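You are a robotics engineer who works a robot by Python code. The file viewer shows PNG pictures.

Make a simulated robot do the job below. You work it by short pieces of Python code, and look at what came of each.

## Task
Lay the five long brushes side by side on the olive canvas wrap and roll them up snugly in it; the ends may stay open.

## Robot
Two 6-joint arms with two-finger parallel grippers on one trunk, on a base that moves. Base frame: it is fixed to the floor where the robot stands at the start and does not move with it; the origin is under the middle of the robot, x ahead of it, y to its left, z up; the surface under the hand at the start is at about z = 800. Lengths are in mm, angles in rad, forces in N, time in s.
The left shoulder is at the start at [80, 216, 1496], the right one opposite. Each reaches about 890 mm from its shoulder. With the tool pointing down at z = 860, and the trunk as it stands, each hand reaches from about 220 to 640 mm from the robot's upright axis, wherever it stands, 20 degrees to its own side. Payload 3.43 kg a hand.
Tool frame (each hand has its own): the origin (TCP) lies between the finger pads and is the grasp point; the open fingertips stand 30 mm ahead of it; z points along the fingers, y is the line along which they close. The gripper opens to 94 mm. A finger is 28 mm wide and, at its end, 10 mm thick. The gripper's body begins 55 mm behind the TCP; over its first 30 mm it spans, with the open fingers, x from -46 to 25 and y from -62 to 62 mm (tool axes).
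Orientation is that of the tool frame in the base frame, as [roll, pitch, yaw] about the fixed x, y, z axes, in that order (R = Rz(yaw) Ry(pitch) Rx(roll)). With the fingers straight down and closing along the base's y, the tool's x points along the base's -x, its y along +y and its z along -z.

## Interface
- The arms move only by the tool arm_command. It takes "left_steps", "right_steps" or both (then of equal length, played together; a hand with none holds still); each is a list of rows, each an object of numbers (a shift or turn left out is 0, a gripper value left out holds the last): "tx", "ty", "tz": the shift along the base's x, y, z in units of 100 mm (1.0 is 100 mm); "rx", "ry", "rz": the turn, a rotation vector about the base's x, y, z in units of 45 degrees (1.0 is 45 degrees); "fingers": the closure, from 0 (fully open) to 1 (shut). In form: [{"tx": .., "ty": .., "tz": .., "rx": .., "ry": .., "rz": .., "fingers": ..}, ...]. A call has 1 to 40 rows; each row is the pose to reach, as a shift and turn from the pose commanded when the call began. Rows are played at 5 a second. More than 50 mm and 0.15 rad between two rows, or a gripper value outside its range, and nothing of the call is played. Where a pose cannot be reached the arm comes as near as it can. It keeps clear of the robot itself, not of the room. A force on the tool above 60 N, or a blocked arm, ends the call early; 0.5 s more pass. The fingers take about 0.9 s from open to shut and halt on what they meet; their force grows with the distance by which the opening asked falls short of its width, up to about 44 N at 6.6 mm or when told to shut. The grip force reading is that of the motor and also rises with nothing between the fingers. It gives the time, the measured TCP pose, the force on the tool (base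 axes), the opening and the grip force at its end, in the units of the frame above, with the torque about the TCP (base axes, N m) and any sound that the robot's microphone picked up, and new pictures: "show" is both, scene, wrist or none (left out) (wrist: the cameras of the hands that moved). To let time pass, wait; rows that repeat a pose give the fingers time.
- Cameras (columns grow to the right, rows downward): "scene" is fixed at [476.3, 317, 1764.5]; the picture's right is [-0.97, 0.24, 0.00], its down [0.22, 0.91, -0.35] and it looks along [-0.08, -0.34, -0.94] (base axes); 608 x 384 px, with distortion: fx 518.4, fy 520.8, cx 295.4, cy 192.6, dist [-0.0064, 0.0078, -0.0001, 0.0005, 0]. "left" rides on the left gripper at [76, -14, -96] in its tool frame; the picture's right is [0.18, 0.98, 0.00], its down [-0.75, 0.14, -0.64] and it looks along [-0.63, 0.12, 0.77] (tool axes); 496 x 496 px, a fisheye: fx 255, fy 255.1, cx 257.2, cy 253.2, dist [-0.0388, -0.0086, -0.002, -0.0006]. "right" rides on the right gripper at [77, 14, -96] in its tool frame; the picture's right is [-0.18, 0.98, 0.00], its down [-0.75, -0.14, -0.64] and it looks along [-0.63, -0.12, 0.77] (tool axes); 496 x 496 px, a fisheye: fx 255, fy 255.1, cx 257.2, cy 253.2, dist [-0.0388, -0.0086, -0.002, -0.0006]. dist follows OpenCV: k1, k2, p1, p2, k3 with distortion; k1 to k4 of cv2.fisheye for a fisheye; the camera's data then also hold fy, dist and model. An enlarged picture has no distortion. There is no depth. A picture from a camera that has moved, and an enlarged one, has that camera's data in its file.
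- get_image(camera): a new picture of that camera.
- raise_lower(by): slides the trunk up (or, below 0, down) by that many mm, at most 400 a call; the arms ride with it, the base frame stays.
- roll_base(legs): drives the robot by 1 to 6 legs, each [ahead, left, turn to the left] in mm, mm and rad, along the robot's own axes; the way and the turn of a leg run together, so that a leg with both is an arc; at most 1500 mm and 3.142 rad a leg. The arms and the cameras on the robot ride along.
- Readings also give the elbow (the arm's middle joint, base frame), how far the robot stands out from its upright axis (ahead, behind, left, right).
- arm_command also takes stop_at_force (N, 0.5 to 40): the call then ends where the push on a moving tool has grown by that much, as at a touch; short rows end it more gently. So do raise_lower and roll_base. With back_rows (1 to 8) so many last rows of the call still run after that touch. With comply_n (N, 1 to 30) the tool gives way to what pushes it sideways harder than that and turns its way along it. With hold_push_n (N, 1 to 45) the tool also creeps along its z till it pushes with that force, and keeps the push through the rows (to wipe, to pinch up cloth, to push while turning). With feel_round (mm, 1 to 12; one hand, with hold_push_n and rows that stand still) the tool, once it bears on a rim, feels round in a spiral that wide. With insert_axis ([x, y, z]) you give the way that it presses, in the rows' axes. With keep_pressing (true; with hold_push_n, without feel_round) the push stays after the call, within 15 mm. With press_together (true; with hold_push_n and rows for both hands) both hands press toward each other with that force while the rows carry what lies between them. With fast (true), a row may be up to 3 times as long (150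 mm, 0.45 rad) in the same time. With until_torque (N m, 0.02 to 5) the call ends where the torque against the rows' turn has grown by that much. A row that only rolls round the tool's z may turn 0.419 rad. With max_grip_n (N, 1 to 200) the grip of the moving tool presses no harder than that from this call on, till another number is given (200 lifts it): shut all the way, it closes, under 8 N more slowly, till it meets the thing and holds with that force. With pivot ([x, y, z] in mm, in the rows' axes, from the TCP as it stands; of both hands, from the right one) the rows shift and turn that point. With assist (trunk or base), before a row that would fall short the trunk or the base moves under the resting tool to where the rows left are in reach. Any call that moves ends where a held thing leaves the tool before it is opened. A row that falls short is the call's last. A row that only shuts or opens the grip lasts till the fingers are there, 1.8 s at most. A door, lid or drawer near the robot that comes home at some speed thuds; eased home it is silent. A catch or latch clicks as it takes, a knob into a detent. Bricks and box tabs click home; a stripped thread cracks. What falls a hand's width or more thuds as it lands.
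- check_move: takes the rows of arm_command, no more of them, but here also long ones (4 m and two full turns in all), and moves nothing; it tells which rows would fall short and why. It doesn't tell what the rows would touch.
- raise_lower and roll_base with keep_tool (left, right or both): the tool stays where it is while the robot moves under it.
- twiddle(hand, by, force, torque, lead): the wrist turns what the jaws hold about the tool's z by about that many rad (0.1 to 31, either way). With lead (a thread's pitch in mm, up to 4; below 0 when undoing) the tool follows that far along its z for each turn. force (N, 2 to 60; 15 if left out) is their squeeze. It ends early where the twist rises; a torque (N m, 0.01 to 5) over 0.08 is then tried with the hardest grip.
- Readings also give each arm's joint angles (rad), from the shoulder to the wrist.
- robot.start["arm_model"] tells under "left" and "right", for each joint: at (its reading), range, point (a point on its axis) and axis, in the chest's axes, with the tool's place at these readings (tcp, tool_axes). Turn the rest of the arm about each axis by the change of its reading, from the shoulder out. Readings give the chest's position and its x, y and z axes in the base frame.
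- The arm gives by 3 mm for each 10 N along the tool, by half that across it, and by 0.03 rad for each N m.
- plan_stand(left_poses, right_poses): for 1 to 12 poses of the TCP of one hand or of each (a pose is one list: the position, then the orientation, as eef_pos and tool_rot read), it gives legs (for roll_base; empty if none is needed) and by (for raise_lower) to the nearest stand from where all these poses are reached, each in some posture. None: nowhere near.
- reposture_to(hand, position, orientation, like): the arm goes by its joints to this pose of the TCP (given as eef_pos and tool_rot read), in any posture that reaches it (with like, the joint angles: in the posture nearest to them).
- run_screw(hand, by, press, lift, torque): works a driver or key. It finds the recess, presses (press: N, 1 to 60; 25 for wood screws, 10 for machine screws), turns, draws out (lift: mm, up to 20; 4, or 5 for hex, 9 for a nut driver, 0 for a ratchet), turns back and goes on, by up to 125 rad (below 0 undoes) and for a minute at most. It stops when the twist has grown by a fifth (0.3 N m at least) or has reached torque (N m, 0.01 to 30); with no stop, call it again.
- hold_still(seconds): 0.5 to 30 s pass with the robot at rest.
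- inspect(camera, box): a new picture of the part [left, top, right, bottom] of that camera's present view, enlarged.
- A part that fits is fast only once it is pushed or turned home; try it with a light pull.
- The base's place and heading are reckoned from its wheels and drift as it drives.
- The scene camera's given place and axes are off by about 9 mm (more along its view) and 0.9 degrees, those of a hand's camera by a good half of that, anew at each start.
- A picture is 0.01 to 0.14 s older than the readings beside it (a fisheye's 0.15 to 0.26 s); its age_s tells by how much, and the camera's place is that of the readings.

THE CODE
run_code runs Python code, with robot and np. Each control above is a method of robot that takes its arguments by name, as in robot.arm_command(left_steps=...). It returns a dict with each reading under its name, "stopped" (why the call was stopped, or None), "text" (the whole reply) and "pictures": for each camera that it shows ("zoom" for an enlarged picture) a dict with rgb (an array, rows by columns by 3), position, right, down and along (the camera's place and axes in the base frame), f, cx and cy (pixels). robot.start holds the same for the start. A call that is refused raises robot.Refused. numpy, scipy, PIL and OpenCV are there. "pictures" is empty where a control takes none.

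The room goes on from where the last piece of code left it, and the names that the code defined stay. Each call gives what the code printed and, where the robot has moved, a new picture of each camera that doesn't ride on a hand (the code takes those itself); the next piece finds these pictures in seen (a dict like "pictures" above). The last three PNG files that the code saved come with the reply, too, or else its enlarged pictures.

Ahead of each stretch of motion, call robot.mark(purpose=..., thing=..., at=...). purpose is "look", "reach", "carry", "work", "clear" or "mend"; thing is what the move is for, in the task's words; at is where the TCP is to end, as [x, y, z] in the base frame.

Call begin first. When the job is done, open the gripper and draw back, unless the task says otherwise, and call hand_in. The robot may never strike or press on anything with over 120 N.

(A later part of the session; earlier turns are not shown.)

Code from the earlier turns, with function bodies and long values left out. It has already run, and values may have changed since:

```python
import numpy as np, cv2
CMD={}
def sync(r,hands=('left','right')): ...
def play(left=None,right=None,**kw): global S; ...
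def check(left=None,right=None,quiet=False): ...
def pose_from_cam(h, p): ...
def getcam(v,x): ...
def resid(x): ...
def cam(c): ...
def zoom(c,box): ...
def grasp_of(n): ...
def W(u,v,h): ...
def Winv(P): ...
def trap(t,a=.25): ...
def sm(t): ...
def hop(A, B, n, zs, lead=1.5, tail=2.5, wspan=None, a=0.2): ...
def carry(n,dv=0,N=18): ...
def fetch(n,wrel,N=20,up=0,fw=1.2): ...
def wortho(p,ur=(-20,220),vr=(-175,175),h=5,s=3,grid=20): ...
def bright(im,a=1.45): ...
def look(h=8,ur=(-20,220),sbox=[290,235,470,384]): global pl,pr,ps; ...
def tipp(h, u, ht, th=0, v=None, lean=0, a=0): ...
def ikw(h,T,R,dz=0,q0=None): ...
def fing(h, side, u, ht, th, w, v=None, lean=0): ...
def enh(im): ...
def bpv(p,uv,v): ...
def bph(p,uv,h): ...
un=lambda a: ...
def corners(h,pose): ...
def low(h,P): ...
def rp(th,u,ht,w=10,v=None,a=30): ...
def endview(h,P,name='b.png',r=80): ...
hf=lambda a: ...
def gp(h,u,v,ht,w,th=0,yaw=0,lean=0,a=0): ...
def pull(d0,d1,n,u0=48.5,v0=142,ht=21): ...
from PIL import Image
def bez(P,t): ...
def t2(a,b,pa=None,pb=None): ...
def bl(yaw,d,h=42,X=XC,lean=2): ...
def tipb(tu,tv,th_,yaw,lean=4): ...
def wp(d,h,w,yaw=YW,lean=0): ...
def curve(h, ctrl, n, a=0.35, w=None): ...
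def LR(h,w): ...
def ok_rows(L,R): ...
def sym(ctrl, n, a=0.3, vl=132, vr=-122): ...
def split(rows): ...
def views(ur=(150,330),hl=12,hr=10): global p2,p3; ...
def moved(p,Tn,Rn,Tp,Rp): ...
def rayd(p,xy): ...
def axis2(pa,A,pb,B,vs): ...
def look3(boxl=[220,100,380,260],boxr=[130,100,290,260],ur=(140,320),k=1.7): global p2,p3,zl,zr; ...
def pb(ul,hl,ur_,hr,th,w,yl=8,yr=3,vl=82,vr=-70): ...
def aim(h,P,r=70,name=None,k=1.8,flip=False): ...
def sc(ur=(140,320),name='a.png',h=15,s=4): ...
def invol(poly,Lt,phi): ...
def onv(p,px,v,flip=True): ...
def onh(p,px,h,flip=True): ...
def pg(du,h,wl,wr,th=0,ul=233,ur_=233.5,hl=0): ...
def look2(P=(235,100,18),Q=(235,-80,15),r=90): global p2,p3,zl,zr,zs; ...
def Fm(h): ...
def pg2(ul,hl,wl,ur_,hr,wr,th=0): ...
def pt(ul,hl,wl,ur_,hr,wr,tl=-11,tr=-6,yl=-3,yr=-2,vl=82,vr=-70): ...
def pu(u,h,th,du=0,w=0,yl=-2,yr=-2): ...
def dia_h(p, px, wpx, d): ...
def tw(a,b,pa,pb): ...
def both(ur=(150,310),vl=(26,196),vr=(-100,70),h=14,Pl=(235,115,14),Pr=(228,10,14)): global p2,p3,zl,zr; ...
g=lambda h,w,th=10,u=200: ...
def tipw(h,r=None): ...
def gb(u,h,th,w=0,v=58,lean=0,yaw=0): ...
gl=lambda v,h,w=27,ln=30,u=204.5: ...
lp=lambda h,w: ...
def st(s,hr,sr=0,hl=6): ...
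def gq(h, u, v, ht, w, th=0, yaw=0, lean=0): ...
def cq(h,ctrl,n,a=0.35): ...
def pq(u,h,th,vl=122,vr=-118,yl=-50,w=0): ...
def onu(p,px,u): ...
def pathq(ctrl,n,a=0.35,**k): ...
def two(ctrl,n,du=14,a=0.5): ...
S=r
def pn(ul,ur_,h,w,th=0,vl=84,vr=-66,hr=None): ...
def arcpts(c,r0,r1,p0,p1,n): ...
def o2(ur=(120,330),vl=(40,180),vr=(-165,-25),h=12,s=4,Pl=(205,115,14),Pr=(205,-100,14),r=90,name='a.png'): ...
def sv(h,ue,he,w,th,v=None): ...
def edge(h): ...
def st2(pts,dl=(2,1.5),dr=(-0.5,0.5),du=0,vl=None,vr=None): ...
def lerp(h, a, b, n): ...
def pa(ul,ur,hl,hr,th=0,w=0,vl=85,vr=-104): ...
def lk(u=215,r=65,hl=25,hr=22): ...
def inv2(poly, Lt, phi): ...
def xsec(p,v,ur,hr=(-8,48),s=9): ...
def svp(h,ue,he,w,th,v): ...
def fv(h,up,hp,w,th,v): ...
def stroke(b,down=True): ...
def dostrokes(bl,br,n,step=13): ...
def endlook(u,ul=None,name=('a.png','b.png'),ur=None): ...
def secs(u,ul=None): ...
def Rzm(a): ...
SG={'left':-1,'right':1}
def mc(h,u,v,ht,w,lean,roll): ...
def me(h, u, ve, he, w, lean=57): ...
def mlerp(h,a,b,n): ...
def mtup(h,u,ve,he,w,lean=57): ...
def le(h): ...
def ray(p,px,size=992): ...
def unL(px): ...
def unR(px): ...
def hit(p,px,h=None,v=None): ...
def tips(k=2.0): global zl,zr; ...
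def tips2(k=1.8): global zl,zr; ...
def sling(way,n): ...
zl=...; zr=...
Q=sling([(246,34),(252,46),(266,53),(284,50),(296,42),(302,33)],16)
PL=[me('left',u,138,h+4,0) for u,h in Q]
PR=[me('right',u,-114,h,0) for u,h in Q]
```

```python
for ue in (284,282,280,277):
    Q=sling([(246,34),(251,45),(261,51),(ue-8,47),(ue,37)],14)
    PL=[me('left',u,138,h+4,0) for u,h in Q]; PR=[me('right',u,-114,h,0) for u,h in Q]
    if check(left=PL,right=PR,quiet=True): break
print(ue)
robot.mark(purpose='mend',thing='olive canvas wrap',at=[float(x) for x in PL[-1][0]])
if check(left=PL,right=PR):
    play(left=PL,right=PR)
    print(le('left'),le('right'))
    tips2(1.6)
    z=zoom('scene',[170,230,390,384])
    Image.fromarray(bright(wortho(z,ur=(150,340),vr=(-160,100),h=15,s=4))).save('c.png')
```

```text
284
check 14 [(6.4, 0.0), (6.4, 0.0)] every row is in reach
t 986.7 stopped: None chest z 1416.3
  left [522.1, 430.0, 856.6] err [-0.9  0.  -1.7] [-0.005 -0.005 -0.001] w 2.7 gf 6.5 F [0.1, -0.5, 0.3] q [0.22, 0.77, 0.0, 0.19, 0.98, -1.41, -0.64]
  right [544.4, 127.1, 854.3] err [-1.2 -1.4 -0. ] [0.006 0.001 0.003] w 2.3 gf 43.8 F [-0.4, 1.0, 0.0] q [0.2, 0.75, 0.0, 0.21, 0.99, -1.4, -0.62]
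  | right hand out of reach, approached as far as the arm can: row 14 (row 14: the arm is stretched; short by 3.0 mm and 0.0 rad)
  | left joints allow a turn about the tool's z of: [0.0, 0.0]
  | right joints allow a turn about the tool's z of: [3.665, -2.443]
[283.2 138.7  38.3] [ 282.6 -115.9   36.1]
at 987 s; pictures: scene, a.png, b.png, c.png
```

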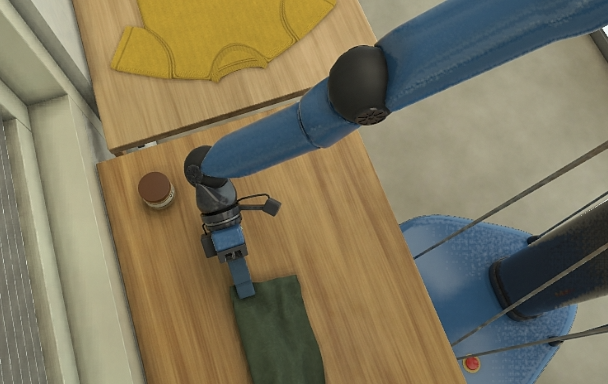

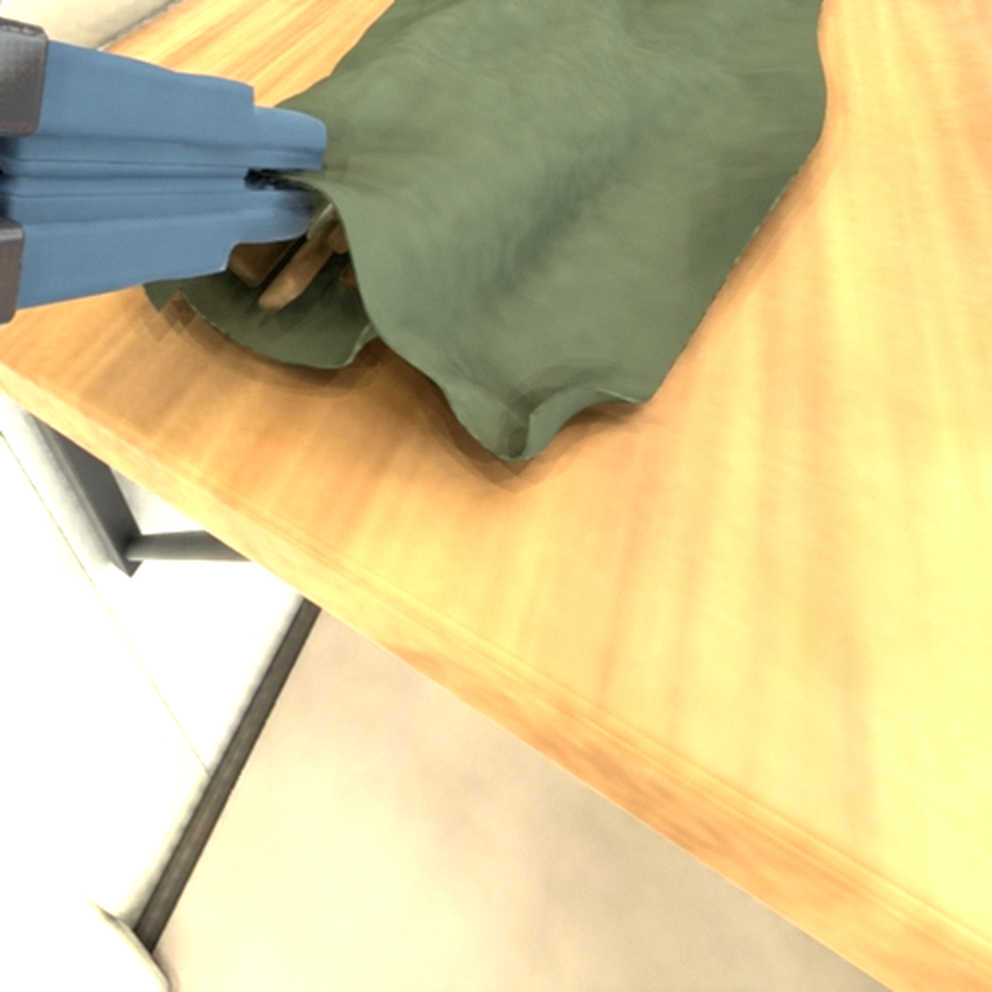

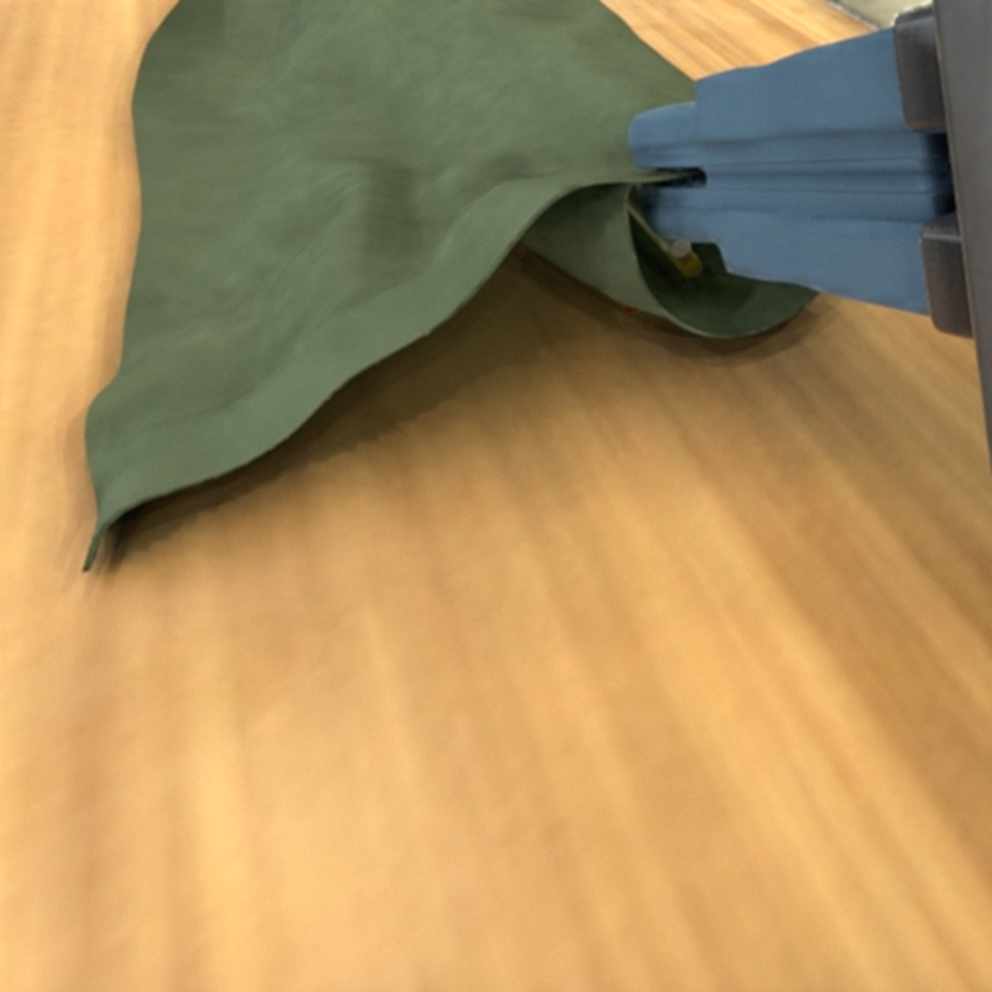

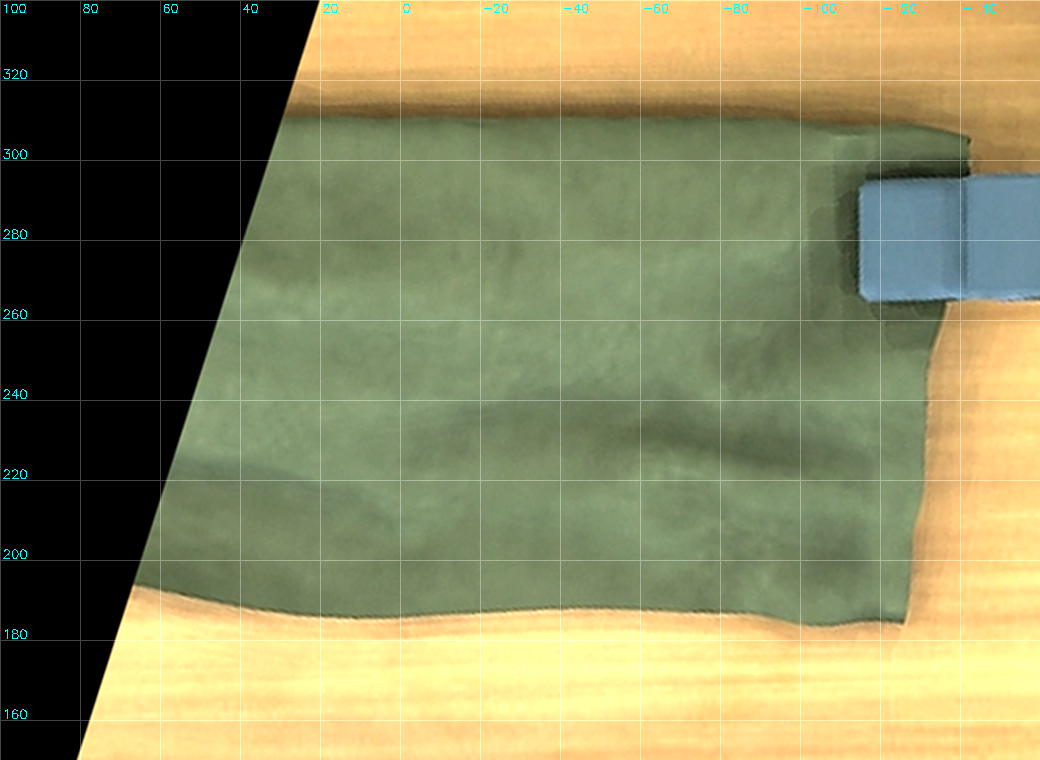

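```python
PL=[me('left',282,138,38,0),me('left',280,138,35.5,0),me('left',280,138,35.5,8),me('left',280,138,35.5,12),me('left',280,144,35,12),me('left',279,156,35,12),me('left',278,170,36,12)]
PR=[me('right',282,-114,34,0),me('right',280,-114,31,0),me('right',280,-114,31,8),me('right',280,-114,31,12),me('right',280,-121,31,12),me('right',279,-135,32,12),me('right',278,-150,34,12)]
a=mtup('left',278,170,36,12); b=mtup('right',278,-150,34,12)
PL+=mlerp('left',a,(275,184,46,50,52,45),6)+mlerp('left',(275,184,46,50,52,45),(275,190,34,86,48,0),6)
PR+=mlerp('right',b,(275,-166,44,50,52,45),6)+mlerp('right',(275,-166,44,50,52,45),(275,-172,32,86,48,0),6)
print(low('left',PL),low('right',PR))
robot.mark(purpose='clear',thing='olive canvas wrap',at=[float(x) for x in PL[-1][0]])
if check(left=PL,right=PR):
    play(left=PL,right=PR)
    pL,pR=secs(275,275)
    Image.fromarray(np.hstack([bright(cv2.resize(pL['rgb'],(760,760)),1.7),bright(cv2.resize(pR['rgb'],(760,760)),1.7)])).save('c.png')
```

```text
[31.5, 29.0, 29.0, 29.0, 28.5, 28.5, 29.5, 26.5, 24.0, 22.1, 20.8, 20.2, 20.4, 18.7, 17.9, 18.1, 19.1, 21.0, 23.6] [27.5, 24.5, 24.5, 24.5, 24.5, 25.5, 27.5, 24.5, 22.0, 20.1, 18.8, 18.2, 18.4, 16.7, 15.9, 16.1, 17.1, 19.0, 21.6]
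check 19 [(14.1, 0.132), (15.2, 0.132)] left hand would fall short: row 2, 6, 7 (row 2: the arm is stretched; short by 4.0 mm and 0.0 rad; another posture of the arm reaches the last pose; with assist the robot looks for a place from which the rows are in reach)
at 987 s; pictures: scene
```

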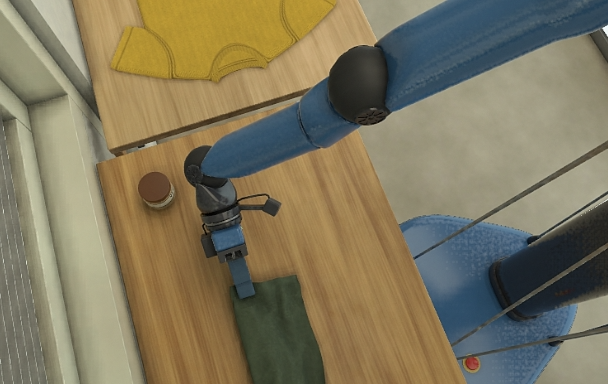

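```python
PL=[me('left',279,138,38.5,0),me('left',275,138,35.5,0),me('left',274,138,35.5,8),me('left',274,138,35.5,12),me('left',273,144,35,12),me('left',270,156,35,12),me('left',266,170,36,12)]
PR=[me('right',279,-114,34.5,0),me('right',275,-114,31,0),me('right',274,-114,31,8),me('right',274,-114,31,12),me('right',274,-121,31,12),me('right',272,-135,32,12),me('right',269,-150,34,12)]
a=mtup('left',266,170,36,12); b=mtup('right',269,-150,34,12)
PL+=mlerp('left',a,(265,184,46,50,52,45),6)+mlerp('left',(265,184,46,50,52,45),(268,190,34,86,48,0),6)
PR+=mlerp('right',b,(268,-166,44,50,52,45),6)+mlerp('right',(268,-166,44,50,52,45),(270,-172,32,86,48,0),6)
robot.mark(purpose='clear',thing='olive canvas wrap',at=[float(x) for x in PL[-1][0]])
if check(left=PL,right=PR):
    play(left=PL,right=PR)
    pL,pR=secs(272,272)
    Image.fromarray(np.hstack([bright(cv2.resize(pL['rgb'],(760,760)),1.7),bright(cv2.resize(pR['rgb'],(760,760)),1.7)])).save('c.png')
```

```text
check 19 [(14.6, 0.132), (15.4, 0.132)] every row is in reach
t 991.0 stopped: None chest z 1416.1
  left [504.0, 478.0, 851.9] err [ 0.7  0.2 -3.2] [-0.001  0.001 -0.01 ] w 85.7 gf 0.1 F [-0.5, 0.2, -0.1] q [0.28, 0.57, 0.0, 0.66, 0.79, -1.55, -2.02]
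  right [532.9, 71.4, 853.4] err [-2.9 -1.1  0.3] [-0.004  0.004  0.002] w 86.1 gf 0.0 F [-0.4, 0.3, -0.2] q [0.27, 0.54, 0.0, 0.72, 0.79, -1.56, -1.98]
  | left joints allow a turn about the tool's z of: [0.873, -4.887]
  | right joints allow a turn about the tool's z of: [4.887, -0.873]
at 991 s; pictures: scene, a.png, b.png, c.png
```

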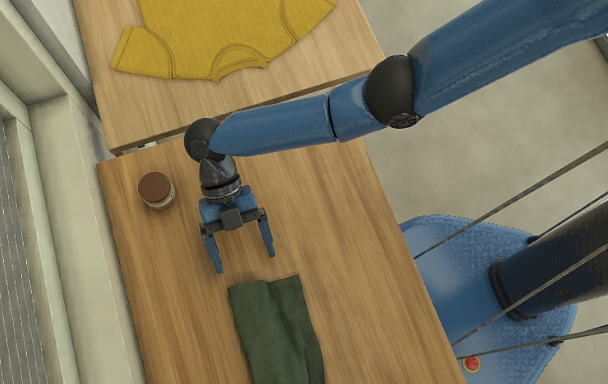

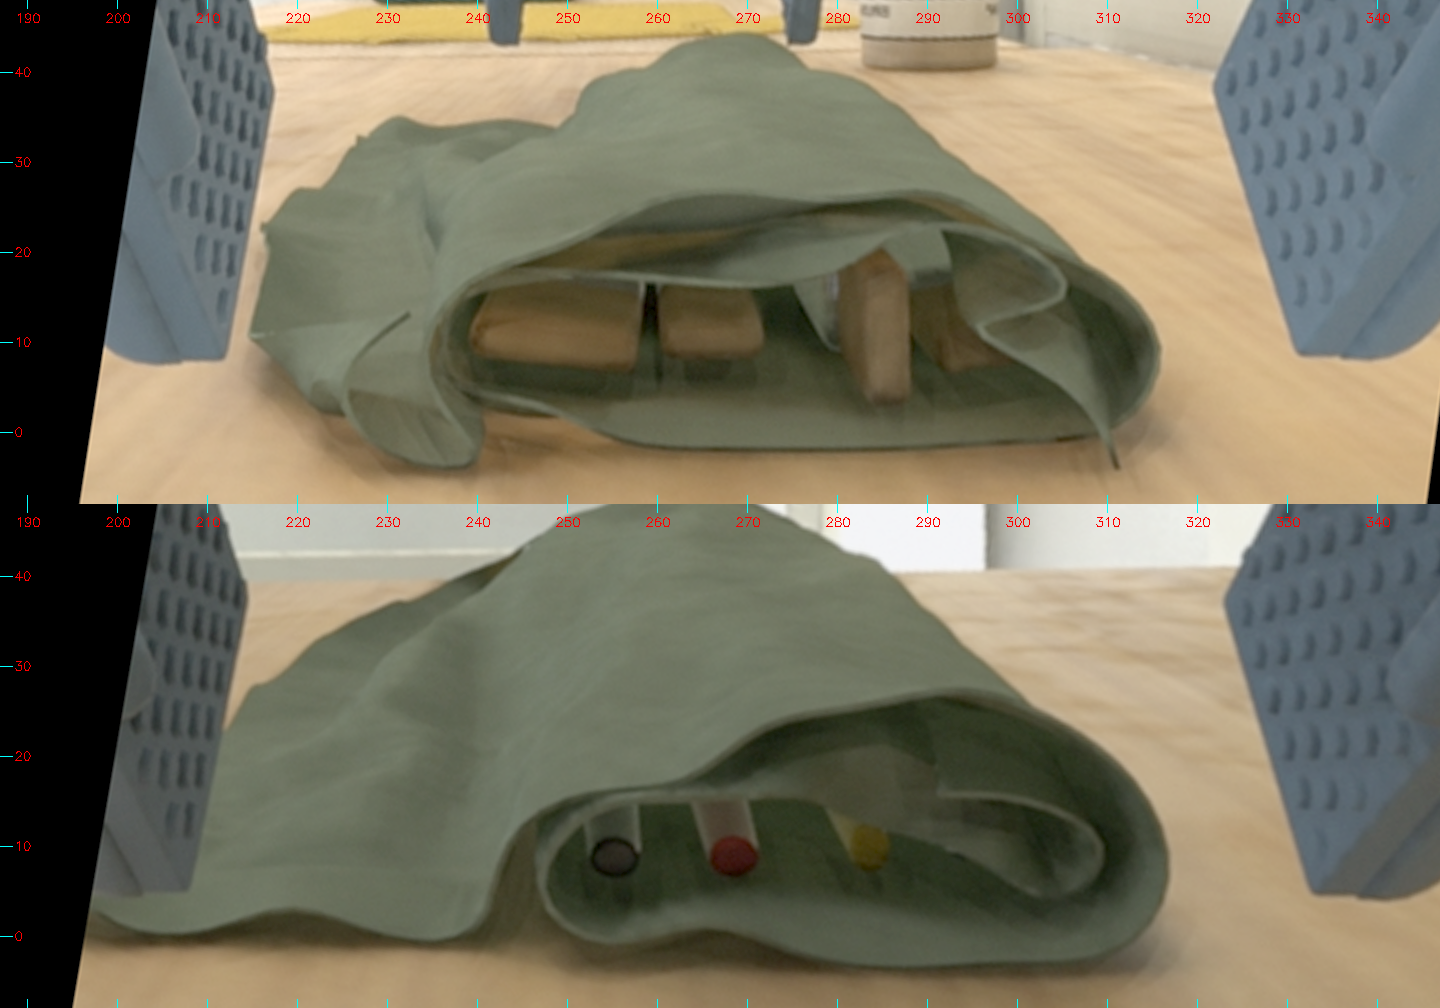

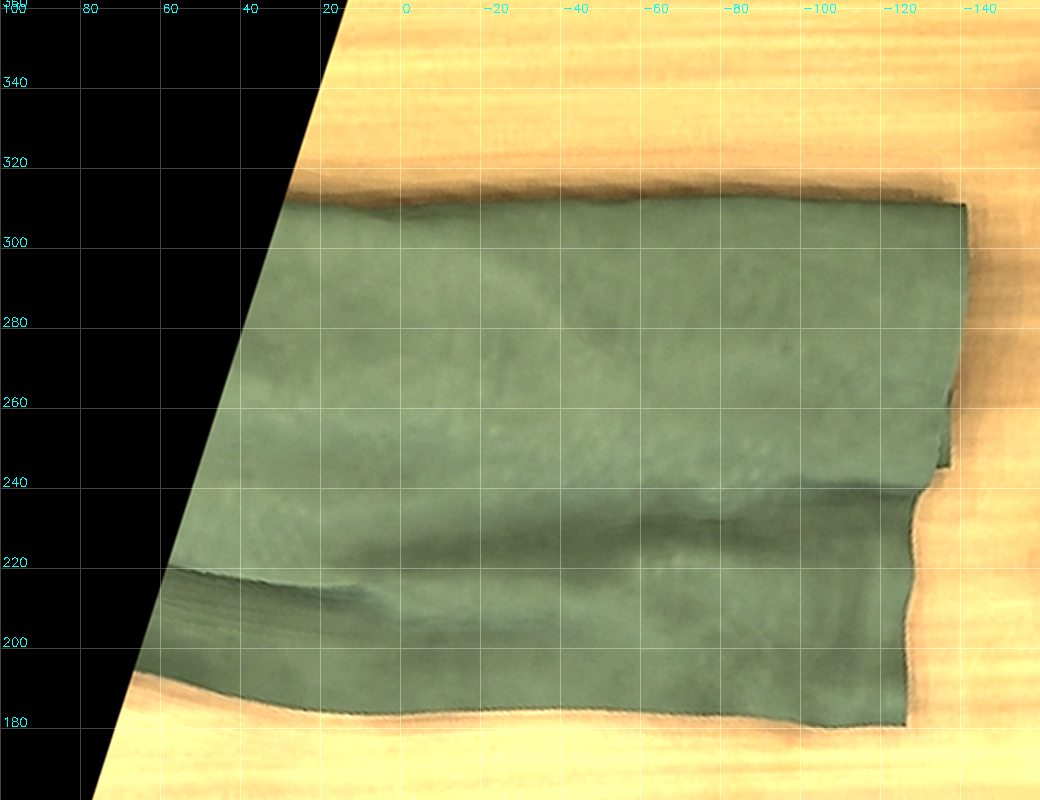

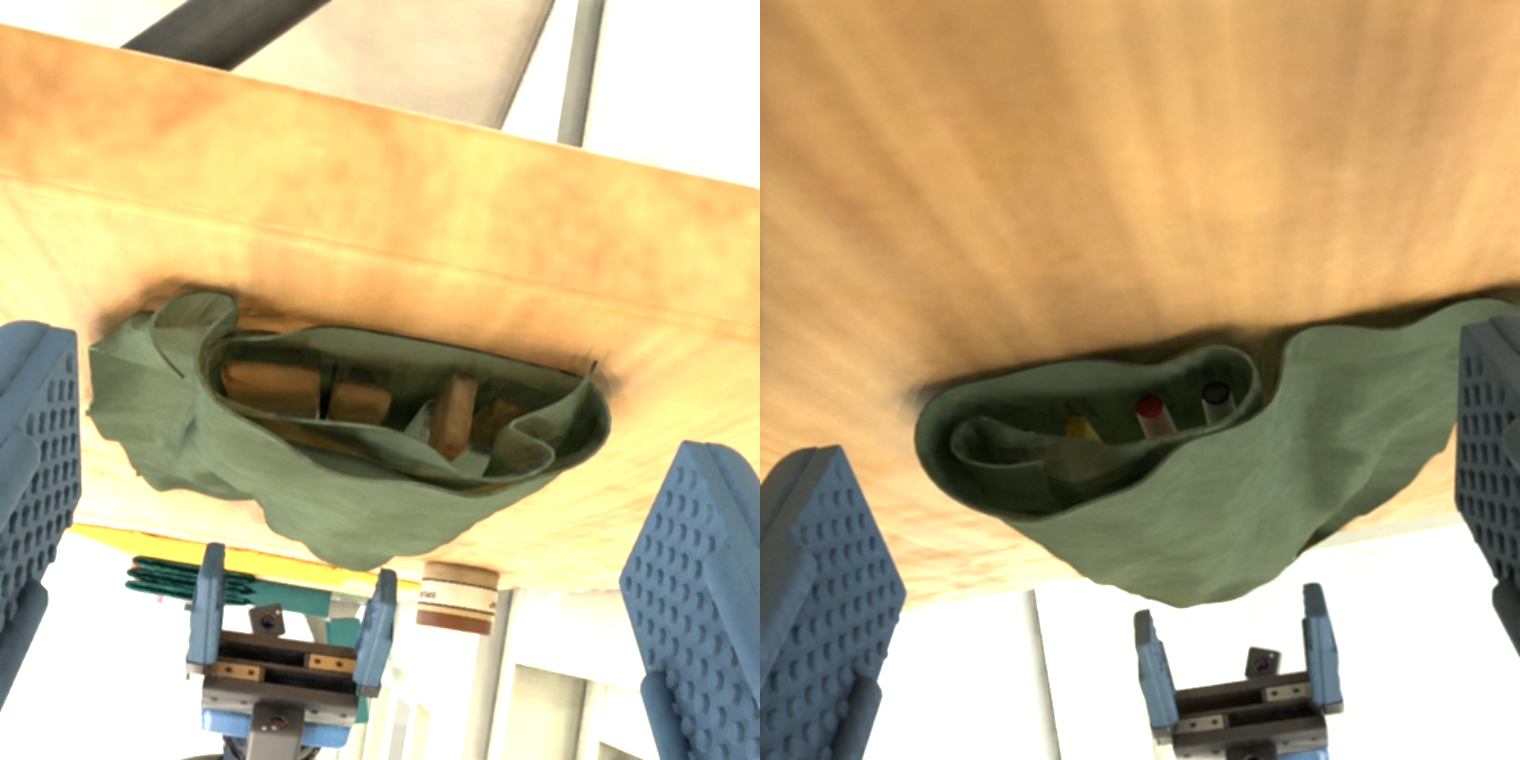

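```python
def chain(h,pts,ns):
    out=[]
    for a,b,n in zip(pts,pts[1:],ns): out+=lerp(h,a,b,n)
    return out
PL=chain('left',[(268,190,34,86,0,48),(252,162,62,50,0,30),(218,96,45,5,0,6),(211,82,16,0,0,0),(211,82,8,0,0,0)],[3,4,2,1])
PR=chain('right',[(270,-172,32,86,0,48),(252,-144,60,50,0,30),(214,-76,45,5,0,6),(207,-62,14,0,0,0),(207,-62,6,0,0,0)],[3,4,2,1])
print(low('left',PL),low('right',PR))
robot.mark(purpose='reach',thing='olive canvas wrap',at=[float(x) for x in PL[-1][0]])
if check(left=PL,right=PR):
    play(left=PL,right=PR)
    print(tipw('left'),tipw('right'))
    pl=aim('left',(240,115,10),r=120); pr=aim('right',(240,-95,10),r=120)
    A=wortho(pl,ur=(160,340),vr=(30,180),h=4,s=4); B=wortho(pr,ur=(160,340),vr=(-160,-10),h=4,s=4)
    Image.fromarray(bright(np.hstack([A,B]))).save('a.png')
```

```text
[34.0, 44.4, 55.0, 52.1, 49.2, 46.3, 43.5, 29.8, 16.0, 8.0] [32.0, 42.4, 53.0, 50.6, 48.2, 45.8, 43.5, 28.8, 14.0, 6.0]
check 10 [(21.7, 0.105), (22.5, 0.105)] every row is in reach
t 993.5 stopped: None chest z 1416.1
  left [457.2, 344.2, 838.1] err [ 0.9  0.6 -0.9] [-0.002  0.004 -0.002] w 0.0 gf 34.1 F [0.3, 0.7, 0.5] q [-0.31, 0.29, 0.0, 1.28, 0.0, -1.57, -1.26]
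  right [460.3, 199.3, 838.5] err [-2.8 -0.4  1.5] [ 0.002  0.006 -0.002] w 0.0 gf 33.9 F [-0.6, 0.4, -0.2] q [-0.33, 0.28, 0.0, 1.3, 0.0, -1.58, -1.24]
  | left joints allow a turn about the tool's z of: [1.745, -4.189]
  | right joints allow a turn about the tool's z of: [4.189, -1.745]
[211.8  82.5   7.1] [204.  -62.1   7.5]
at 994 s; pictures: scene, a.png
```

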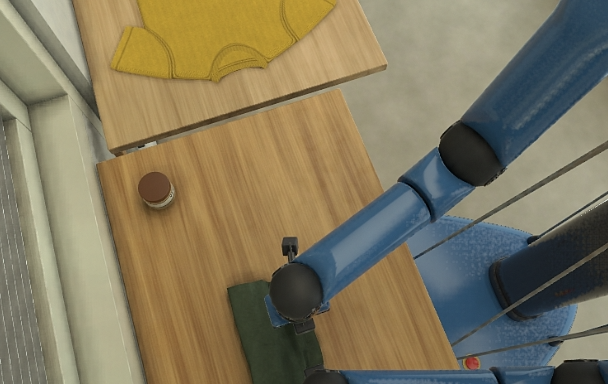

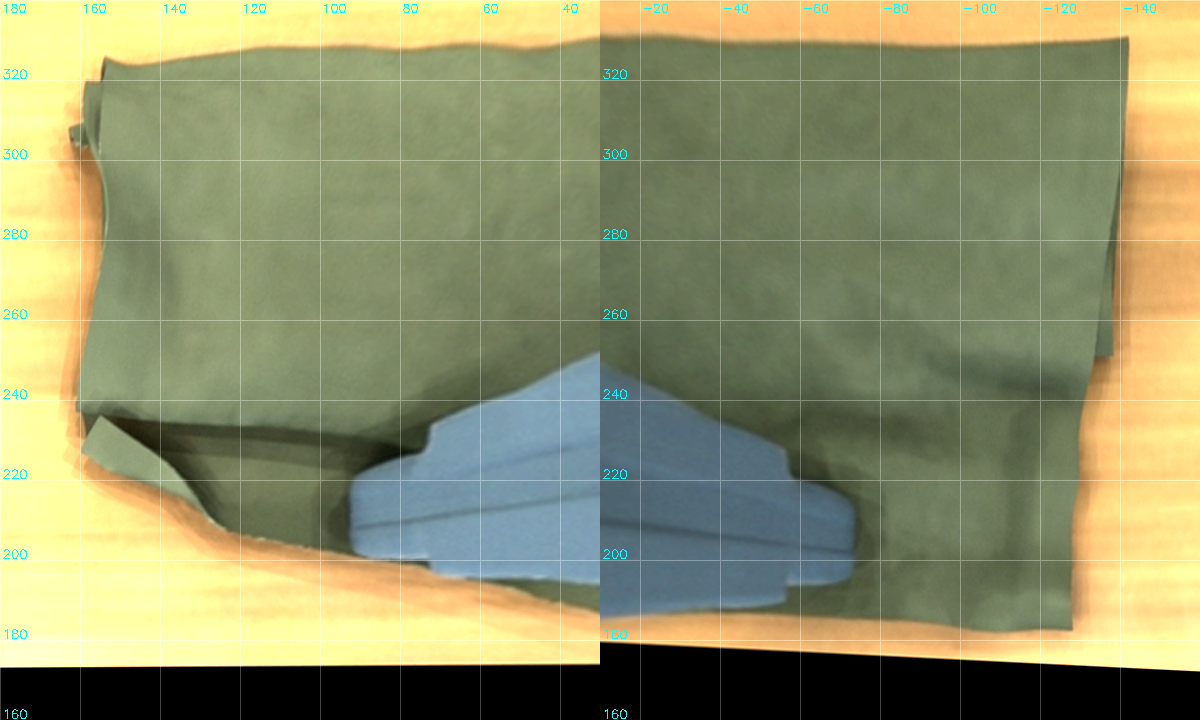

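```python
sync(S)
tl=tipw('left'); tr=tipw('right')
robot.mark(purpose='work',thing='olive canvas wrap',at=[float(x) for x in gp('left',128,82,1.5,0)[0]])
play(left=[gp('left',212,82,4.5,0),gp('left',212,82,2.5,0)],right=[gp('right',206,-62,3.5,0),gp('right',206,-62,1.0,0)])
print(tipw('left'),tipw('right'))
hl=Winv(CMD['left'][0])[2]-30; hr=Winv(CMD['right'][0])[2]-30
ts=[0,0,.04,.12,.22,.34,.47,.6,.73,.85,.94,1]
PL=[gp('left',212-84*t,82,hl,0) for t in ts]; PR=[gp('right',206-70*t,-62,hr,0) for t in ts]
if check(left=PL,right=PR,quiet=True):
    play(left=PL,right=PR,hold_push_n=3)
print(tipw('left'),tipw('right'))
def top(u,h=12,du=90):
    pl=aim('left',(u,115,10),r=130); pr=aim('right',(u,-95,10),r=130)
    A=wortho(pl,ur=(u-du,u+du),vr=(30,180),h=h,s=4); B=wortho(pr,ur=(u-du,u+du),vr=(-160,-10),h=h,s=4)
    Image.fromarray(bright(np.hstack([A,B]))).save('a.png')
    return pl,pr
pl,pr=top(205,du=100)
```

```text
t 994.4 stopped: None chest z 1416.1
  left [458.6, 343.1, 832.2] err [ 1.3 -0.6 -1.3] [-0.004  0.004 -0.002] w 0.0 gf 34.2 F [0.5, 0.5, 0.3] q [-0.31, 0.29, 0.0, 1.26, 0.0, -1.56, -1.26]
  right [463.2, 198.1, 832.2] err [ 1.1 -1.5  0.2] [-0.007  0.    -0.001] w 0.0 gf 34.3 F [-0.8, -0.1, 1.0] q [-0.33, 0.28, 0.0, 1.27, -0.01, -1.56, -1.24]
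  | left joints allow a turn about the tool's z of: [1.745, -4.189]
  | right joints allow a turn about the tool's z of: [4.189, -1.745]
[213.2  81.2   1.2] [207.  -63.8   1.2]
t 997.3 stopped: None chest z 1416.1
  left [374.7, 338.0, 831.0] err [ 1.2  0.6 -2.5] [-0.002  0.    -0.002] w 0.0 gf 33.7 F [1.4, -0.2, 2.6] q [-0.38, 0.06, 0.0, 1.57, 0.0, -1.62, -1.19]
  right [394.1, 193.5, 831.3] err [ 1.8 -0.9 -0.7] [-0.007 -0.002 -0.001] w 0.0 gf 34.8 F [0.9, 0.7, 3.0] q [-0.39, 0.09, 0.0, 1.53, -0.01, -1.62, -1.18]
  | left joints allow a turn about the tool's z of: [1.745, -4.189]
  | right joints allow a turn about the tool's z of: [4.189, -1.745]
[129.2  82.5   0. ] [137.8 -63.2   0.3]
at 998 s; pictures: scene, a.png
```

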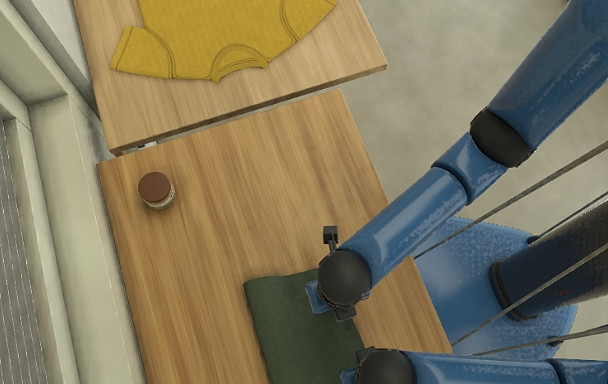

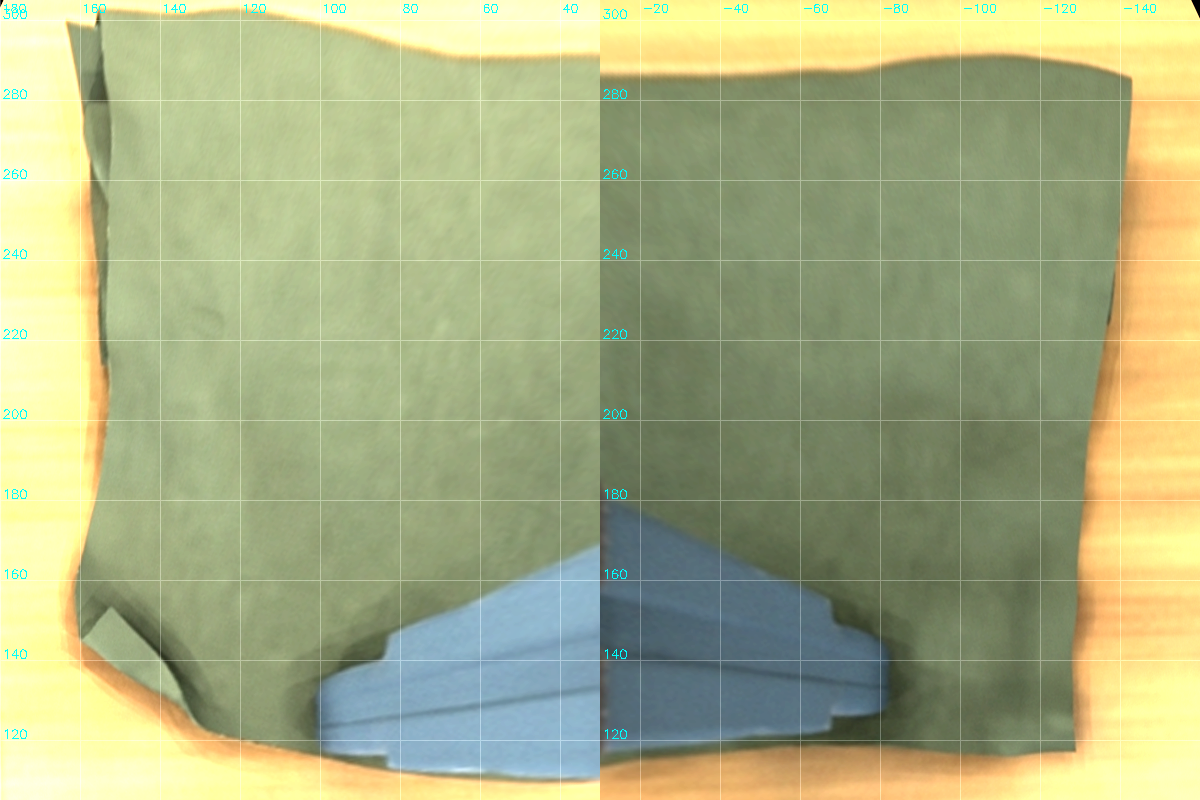

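```python
robot.mark(purpose='reach',thing='olive canvas wrap',at=[float(x) for x in gp('left',190,82,2,0,th=-8)[0]])
PL=chain('left',[(129,82,0,0,0,0),(130,82,12,0,0,0),(150,82,28,0,-3,0),(180,82,28,0,-7,0),(190,82,16,0,-8,0),(191,82,7,0,-8,0),(191,82,3.8,0,-8,0)],[1,1,2,1,1,1])
PR=chain('right',[(138,-63,0,0,0,0),(139,-62,12,0,0,0),(158,-62,27,0,-3,0),(188,-62,27,0,-7,0),(198,-62,15,0,-8,0),(199,-62,6,0,-8,0),(199,-62,2.3,0,-8,0)],[1,1,2,1,1,1])
if check(left=PL,right=PR,quiet=True):
    play(left=PL,right=PR)
    print(tipw('left'),tipw('right'))
    pl,pr=top(230,du=75)
```

```text
t 999.3 stopped: None chest z 1415.7
  left [430.3, 341.9, 832.3] err [-1.9  0.1 -2.2] [ 0.001  0.001 -0.001] w 0.0 gf 34.1 F [-0.2, -0.5, 0.2] q [-0.36, 0.13, 0.0, 1.47, -0.05, -1.47, -1.22]
  right [450.1, 198.1, 833.1] err [-0.8 -0.7  0.1] [0.004 0.    0.001] w 0.0 gf 34.4 F [1.9, -1.6, 4.5] q [-0.36, 0.17, 0.0, 1.43, -0.04, -1.46, -1.2]
  | left joints allow a turn about the tool's z of: [1.745, -4.189]
  | right joints allow a turn about the tool's z of: [4.189, -1.745]
[189.1  82.3   1.6] [198.1 -62.5   2.4]
at 999 s; pictures: scene, a.png
```

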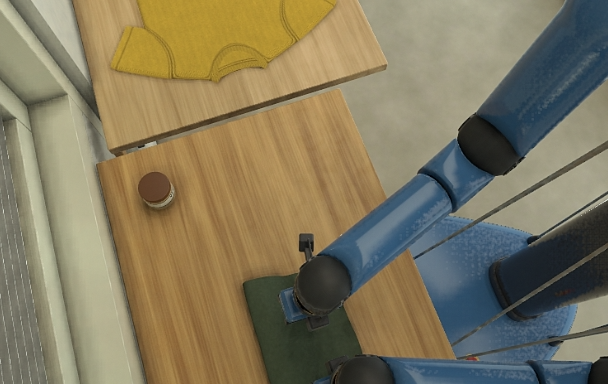

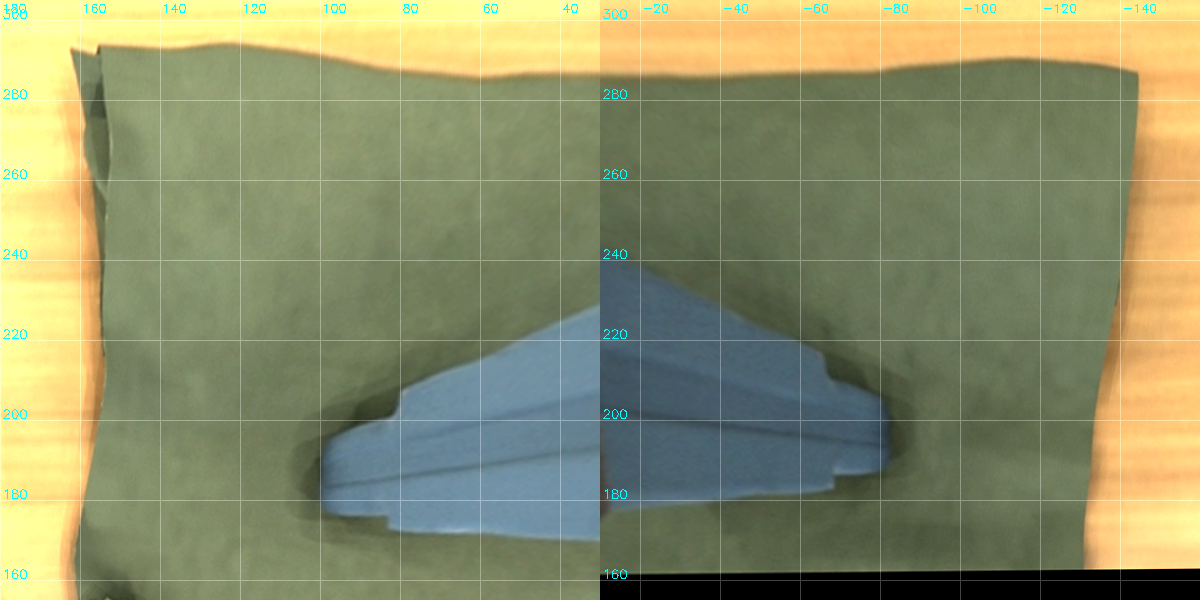

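```python
def bpush(dl,dr,n=8,F=2.0,th=-8,vl=82,vr=-62):
    sync(S); tl=tipw('left'); tr=tipw('right')
    ts=[0]+[ (i/n-np.sin(2*np.pi*i/n)/(2*np.pi)*0.5) for i in range(1,n+1)]
    PL=[gp('left',tl[0]+dl*t,vl,tl[2]+1.5,0,th=th) for t in ts]; PR=[gp('right',tr[0]+dr*t,vr,tr[2]+0.3,0,th=th) for t in ts]
    robot.mark(purpose='work',thing='olive canvas wrap',at=[float(x) for x in PL[-1][0]])
    if check(left=PL,right=PR,quiet=True):
        play(left=PL,right=PR,hold_push_n=F)
    print(tipw('left'),tipw('right'))
bpush(32,30)
pl,pr=top(240,du=75)
Image.fromarray(np.hstack([bright(cv2.resize(pl['rgb'],(760,760)),1.3),bright(cv2.resize(pr['rgb'],(760,760)),1.3)])).save('b.png')
```

```text
t 1001.6 stopped: None chest z 1415.5
  left [462.8, 342.7, 833.0] err [ 0.6 -1.3 -0.8] [ 0.001  0.001 -0.001] w 0.0 gf 34.8 F [-0.3, 0.2, 0.7] q [-0.33, 0.22, 0.0, 1.35, -0.05, -1.44, -1.24]
  right [480.3, 201.2, 832.7] err [ 0.4  0.2 -0.7] [ 0.004  0.003 -0.   ] w 0.0 gf 34.3 F [-1.1, -0.6, 0.5] q [-0.34, 0.25, 0.0, 1.32, -0.04, -1.44, -1.23]
  | left joints allow a turn about the tool's z of: [1.745, -4.189]
  | right joints allow a turn about the tool's z of: [4.189, -1.745]
[221.6  80.6   2.3] [228.4 -61.7   2. ]
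at 1002 s; pictures: scene, a.png, b.png
```

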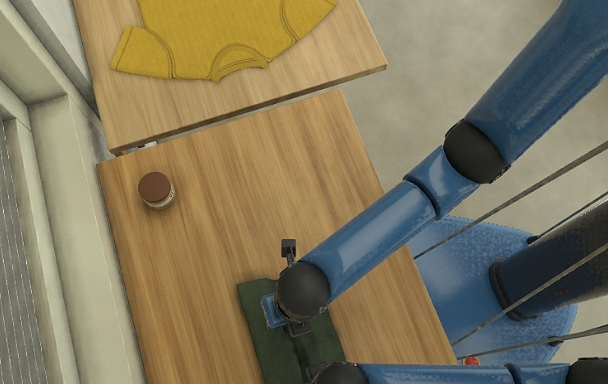

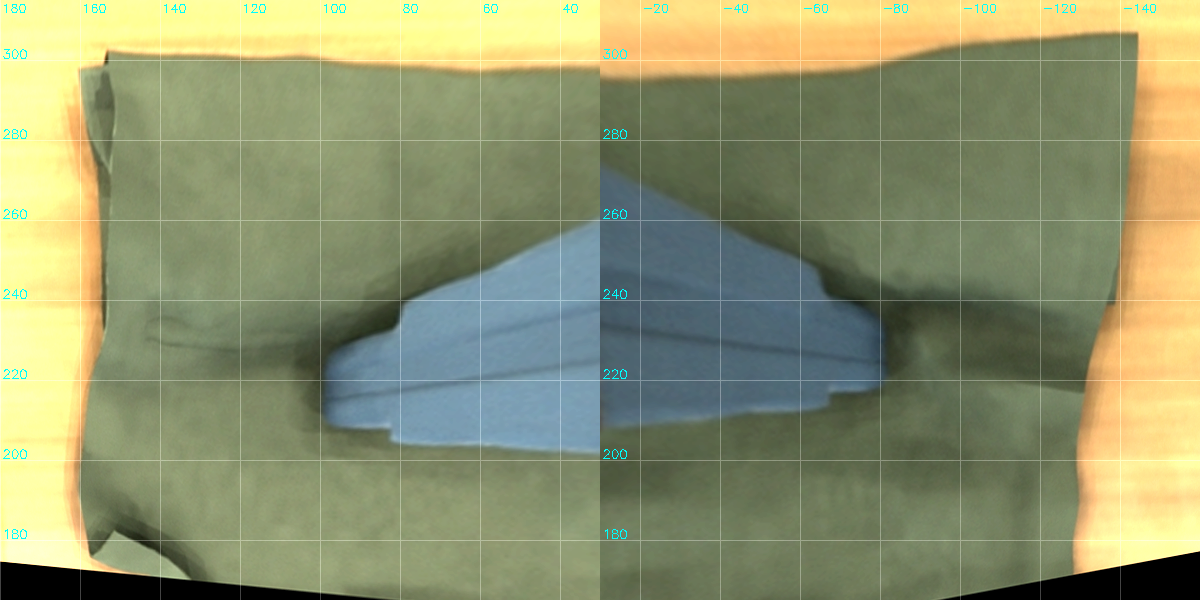

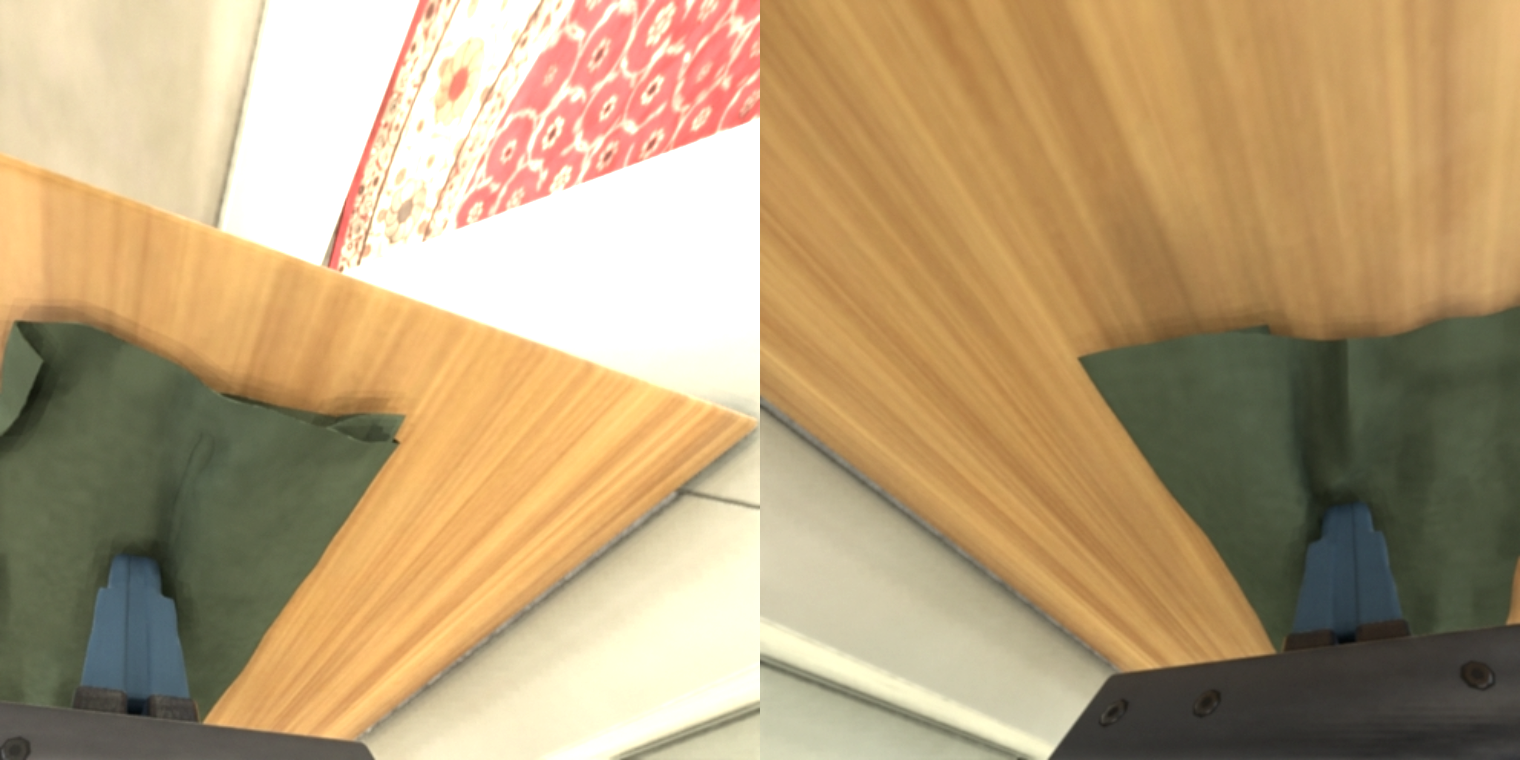

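```python
bpush(26,22,F=2.5)
pl,pr=top(262,du=75)
Image.fromarray(np.hstack([bright(cv2.resize(pl['rgb'],(760,760)),1.3),bright(cv2.resize(pr['rgb'],(760,760)),1.3)])).save('b.png')
z=zoom('scene',[170,230,390,384])
Image.fromarray(bright(wortho(z,ur=(150,340),vr=(-160,100),h=15,s=4))).save('c.png')
```

```text
t 1003.8 stopped: None chest z 1415.6
  left [488.5, 347.1, 831.4] err [-0.1  1.1 -3.1] [ 0.001  0.001 -0.001] w 0.0 gf 34.1 F [0.2, -0.2, 0.0] q [-0.31, 0.3, 0.0, 1.24, -0.04, -1.41, -1.26]
  right [501.9, 203.8, 831.8] err [-0.3  1.2 -1.2] [-0.006 -0.003  0.002] w 0.0 gf 34.2 F [-1.1, -0.9, 2.3] q [-0.33, 0.31, 0.0, 1.22, -0.05, -1.4, -1.24]
  | left joints allow a turn about the tool's z of: [1.745, -4.189]
  | right joints allow a turn about the tool's z of: [4.189, -1.745]
[247.6  83.1   0.7] [250.3 -61.    1.1]
at 1004 s; pictures: scene, a.png, b.png, c.png
```

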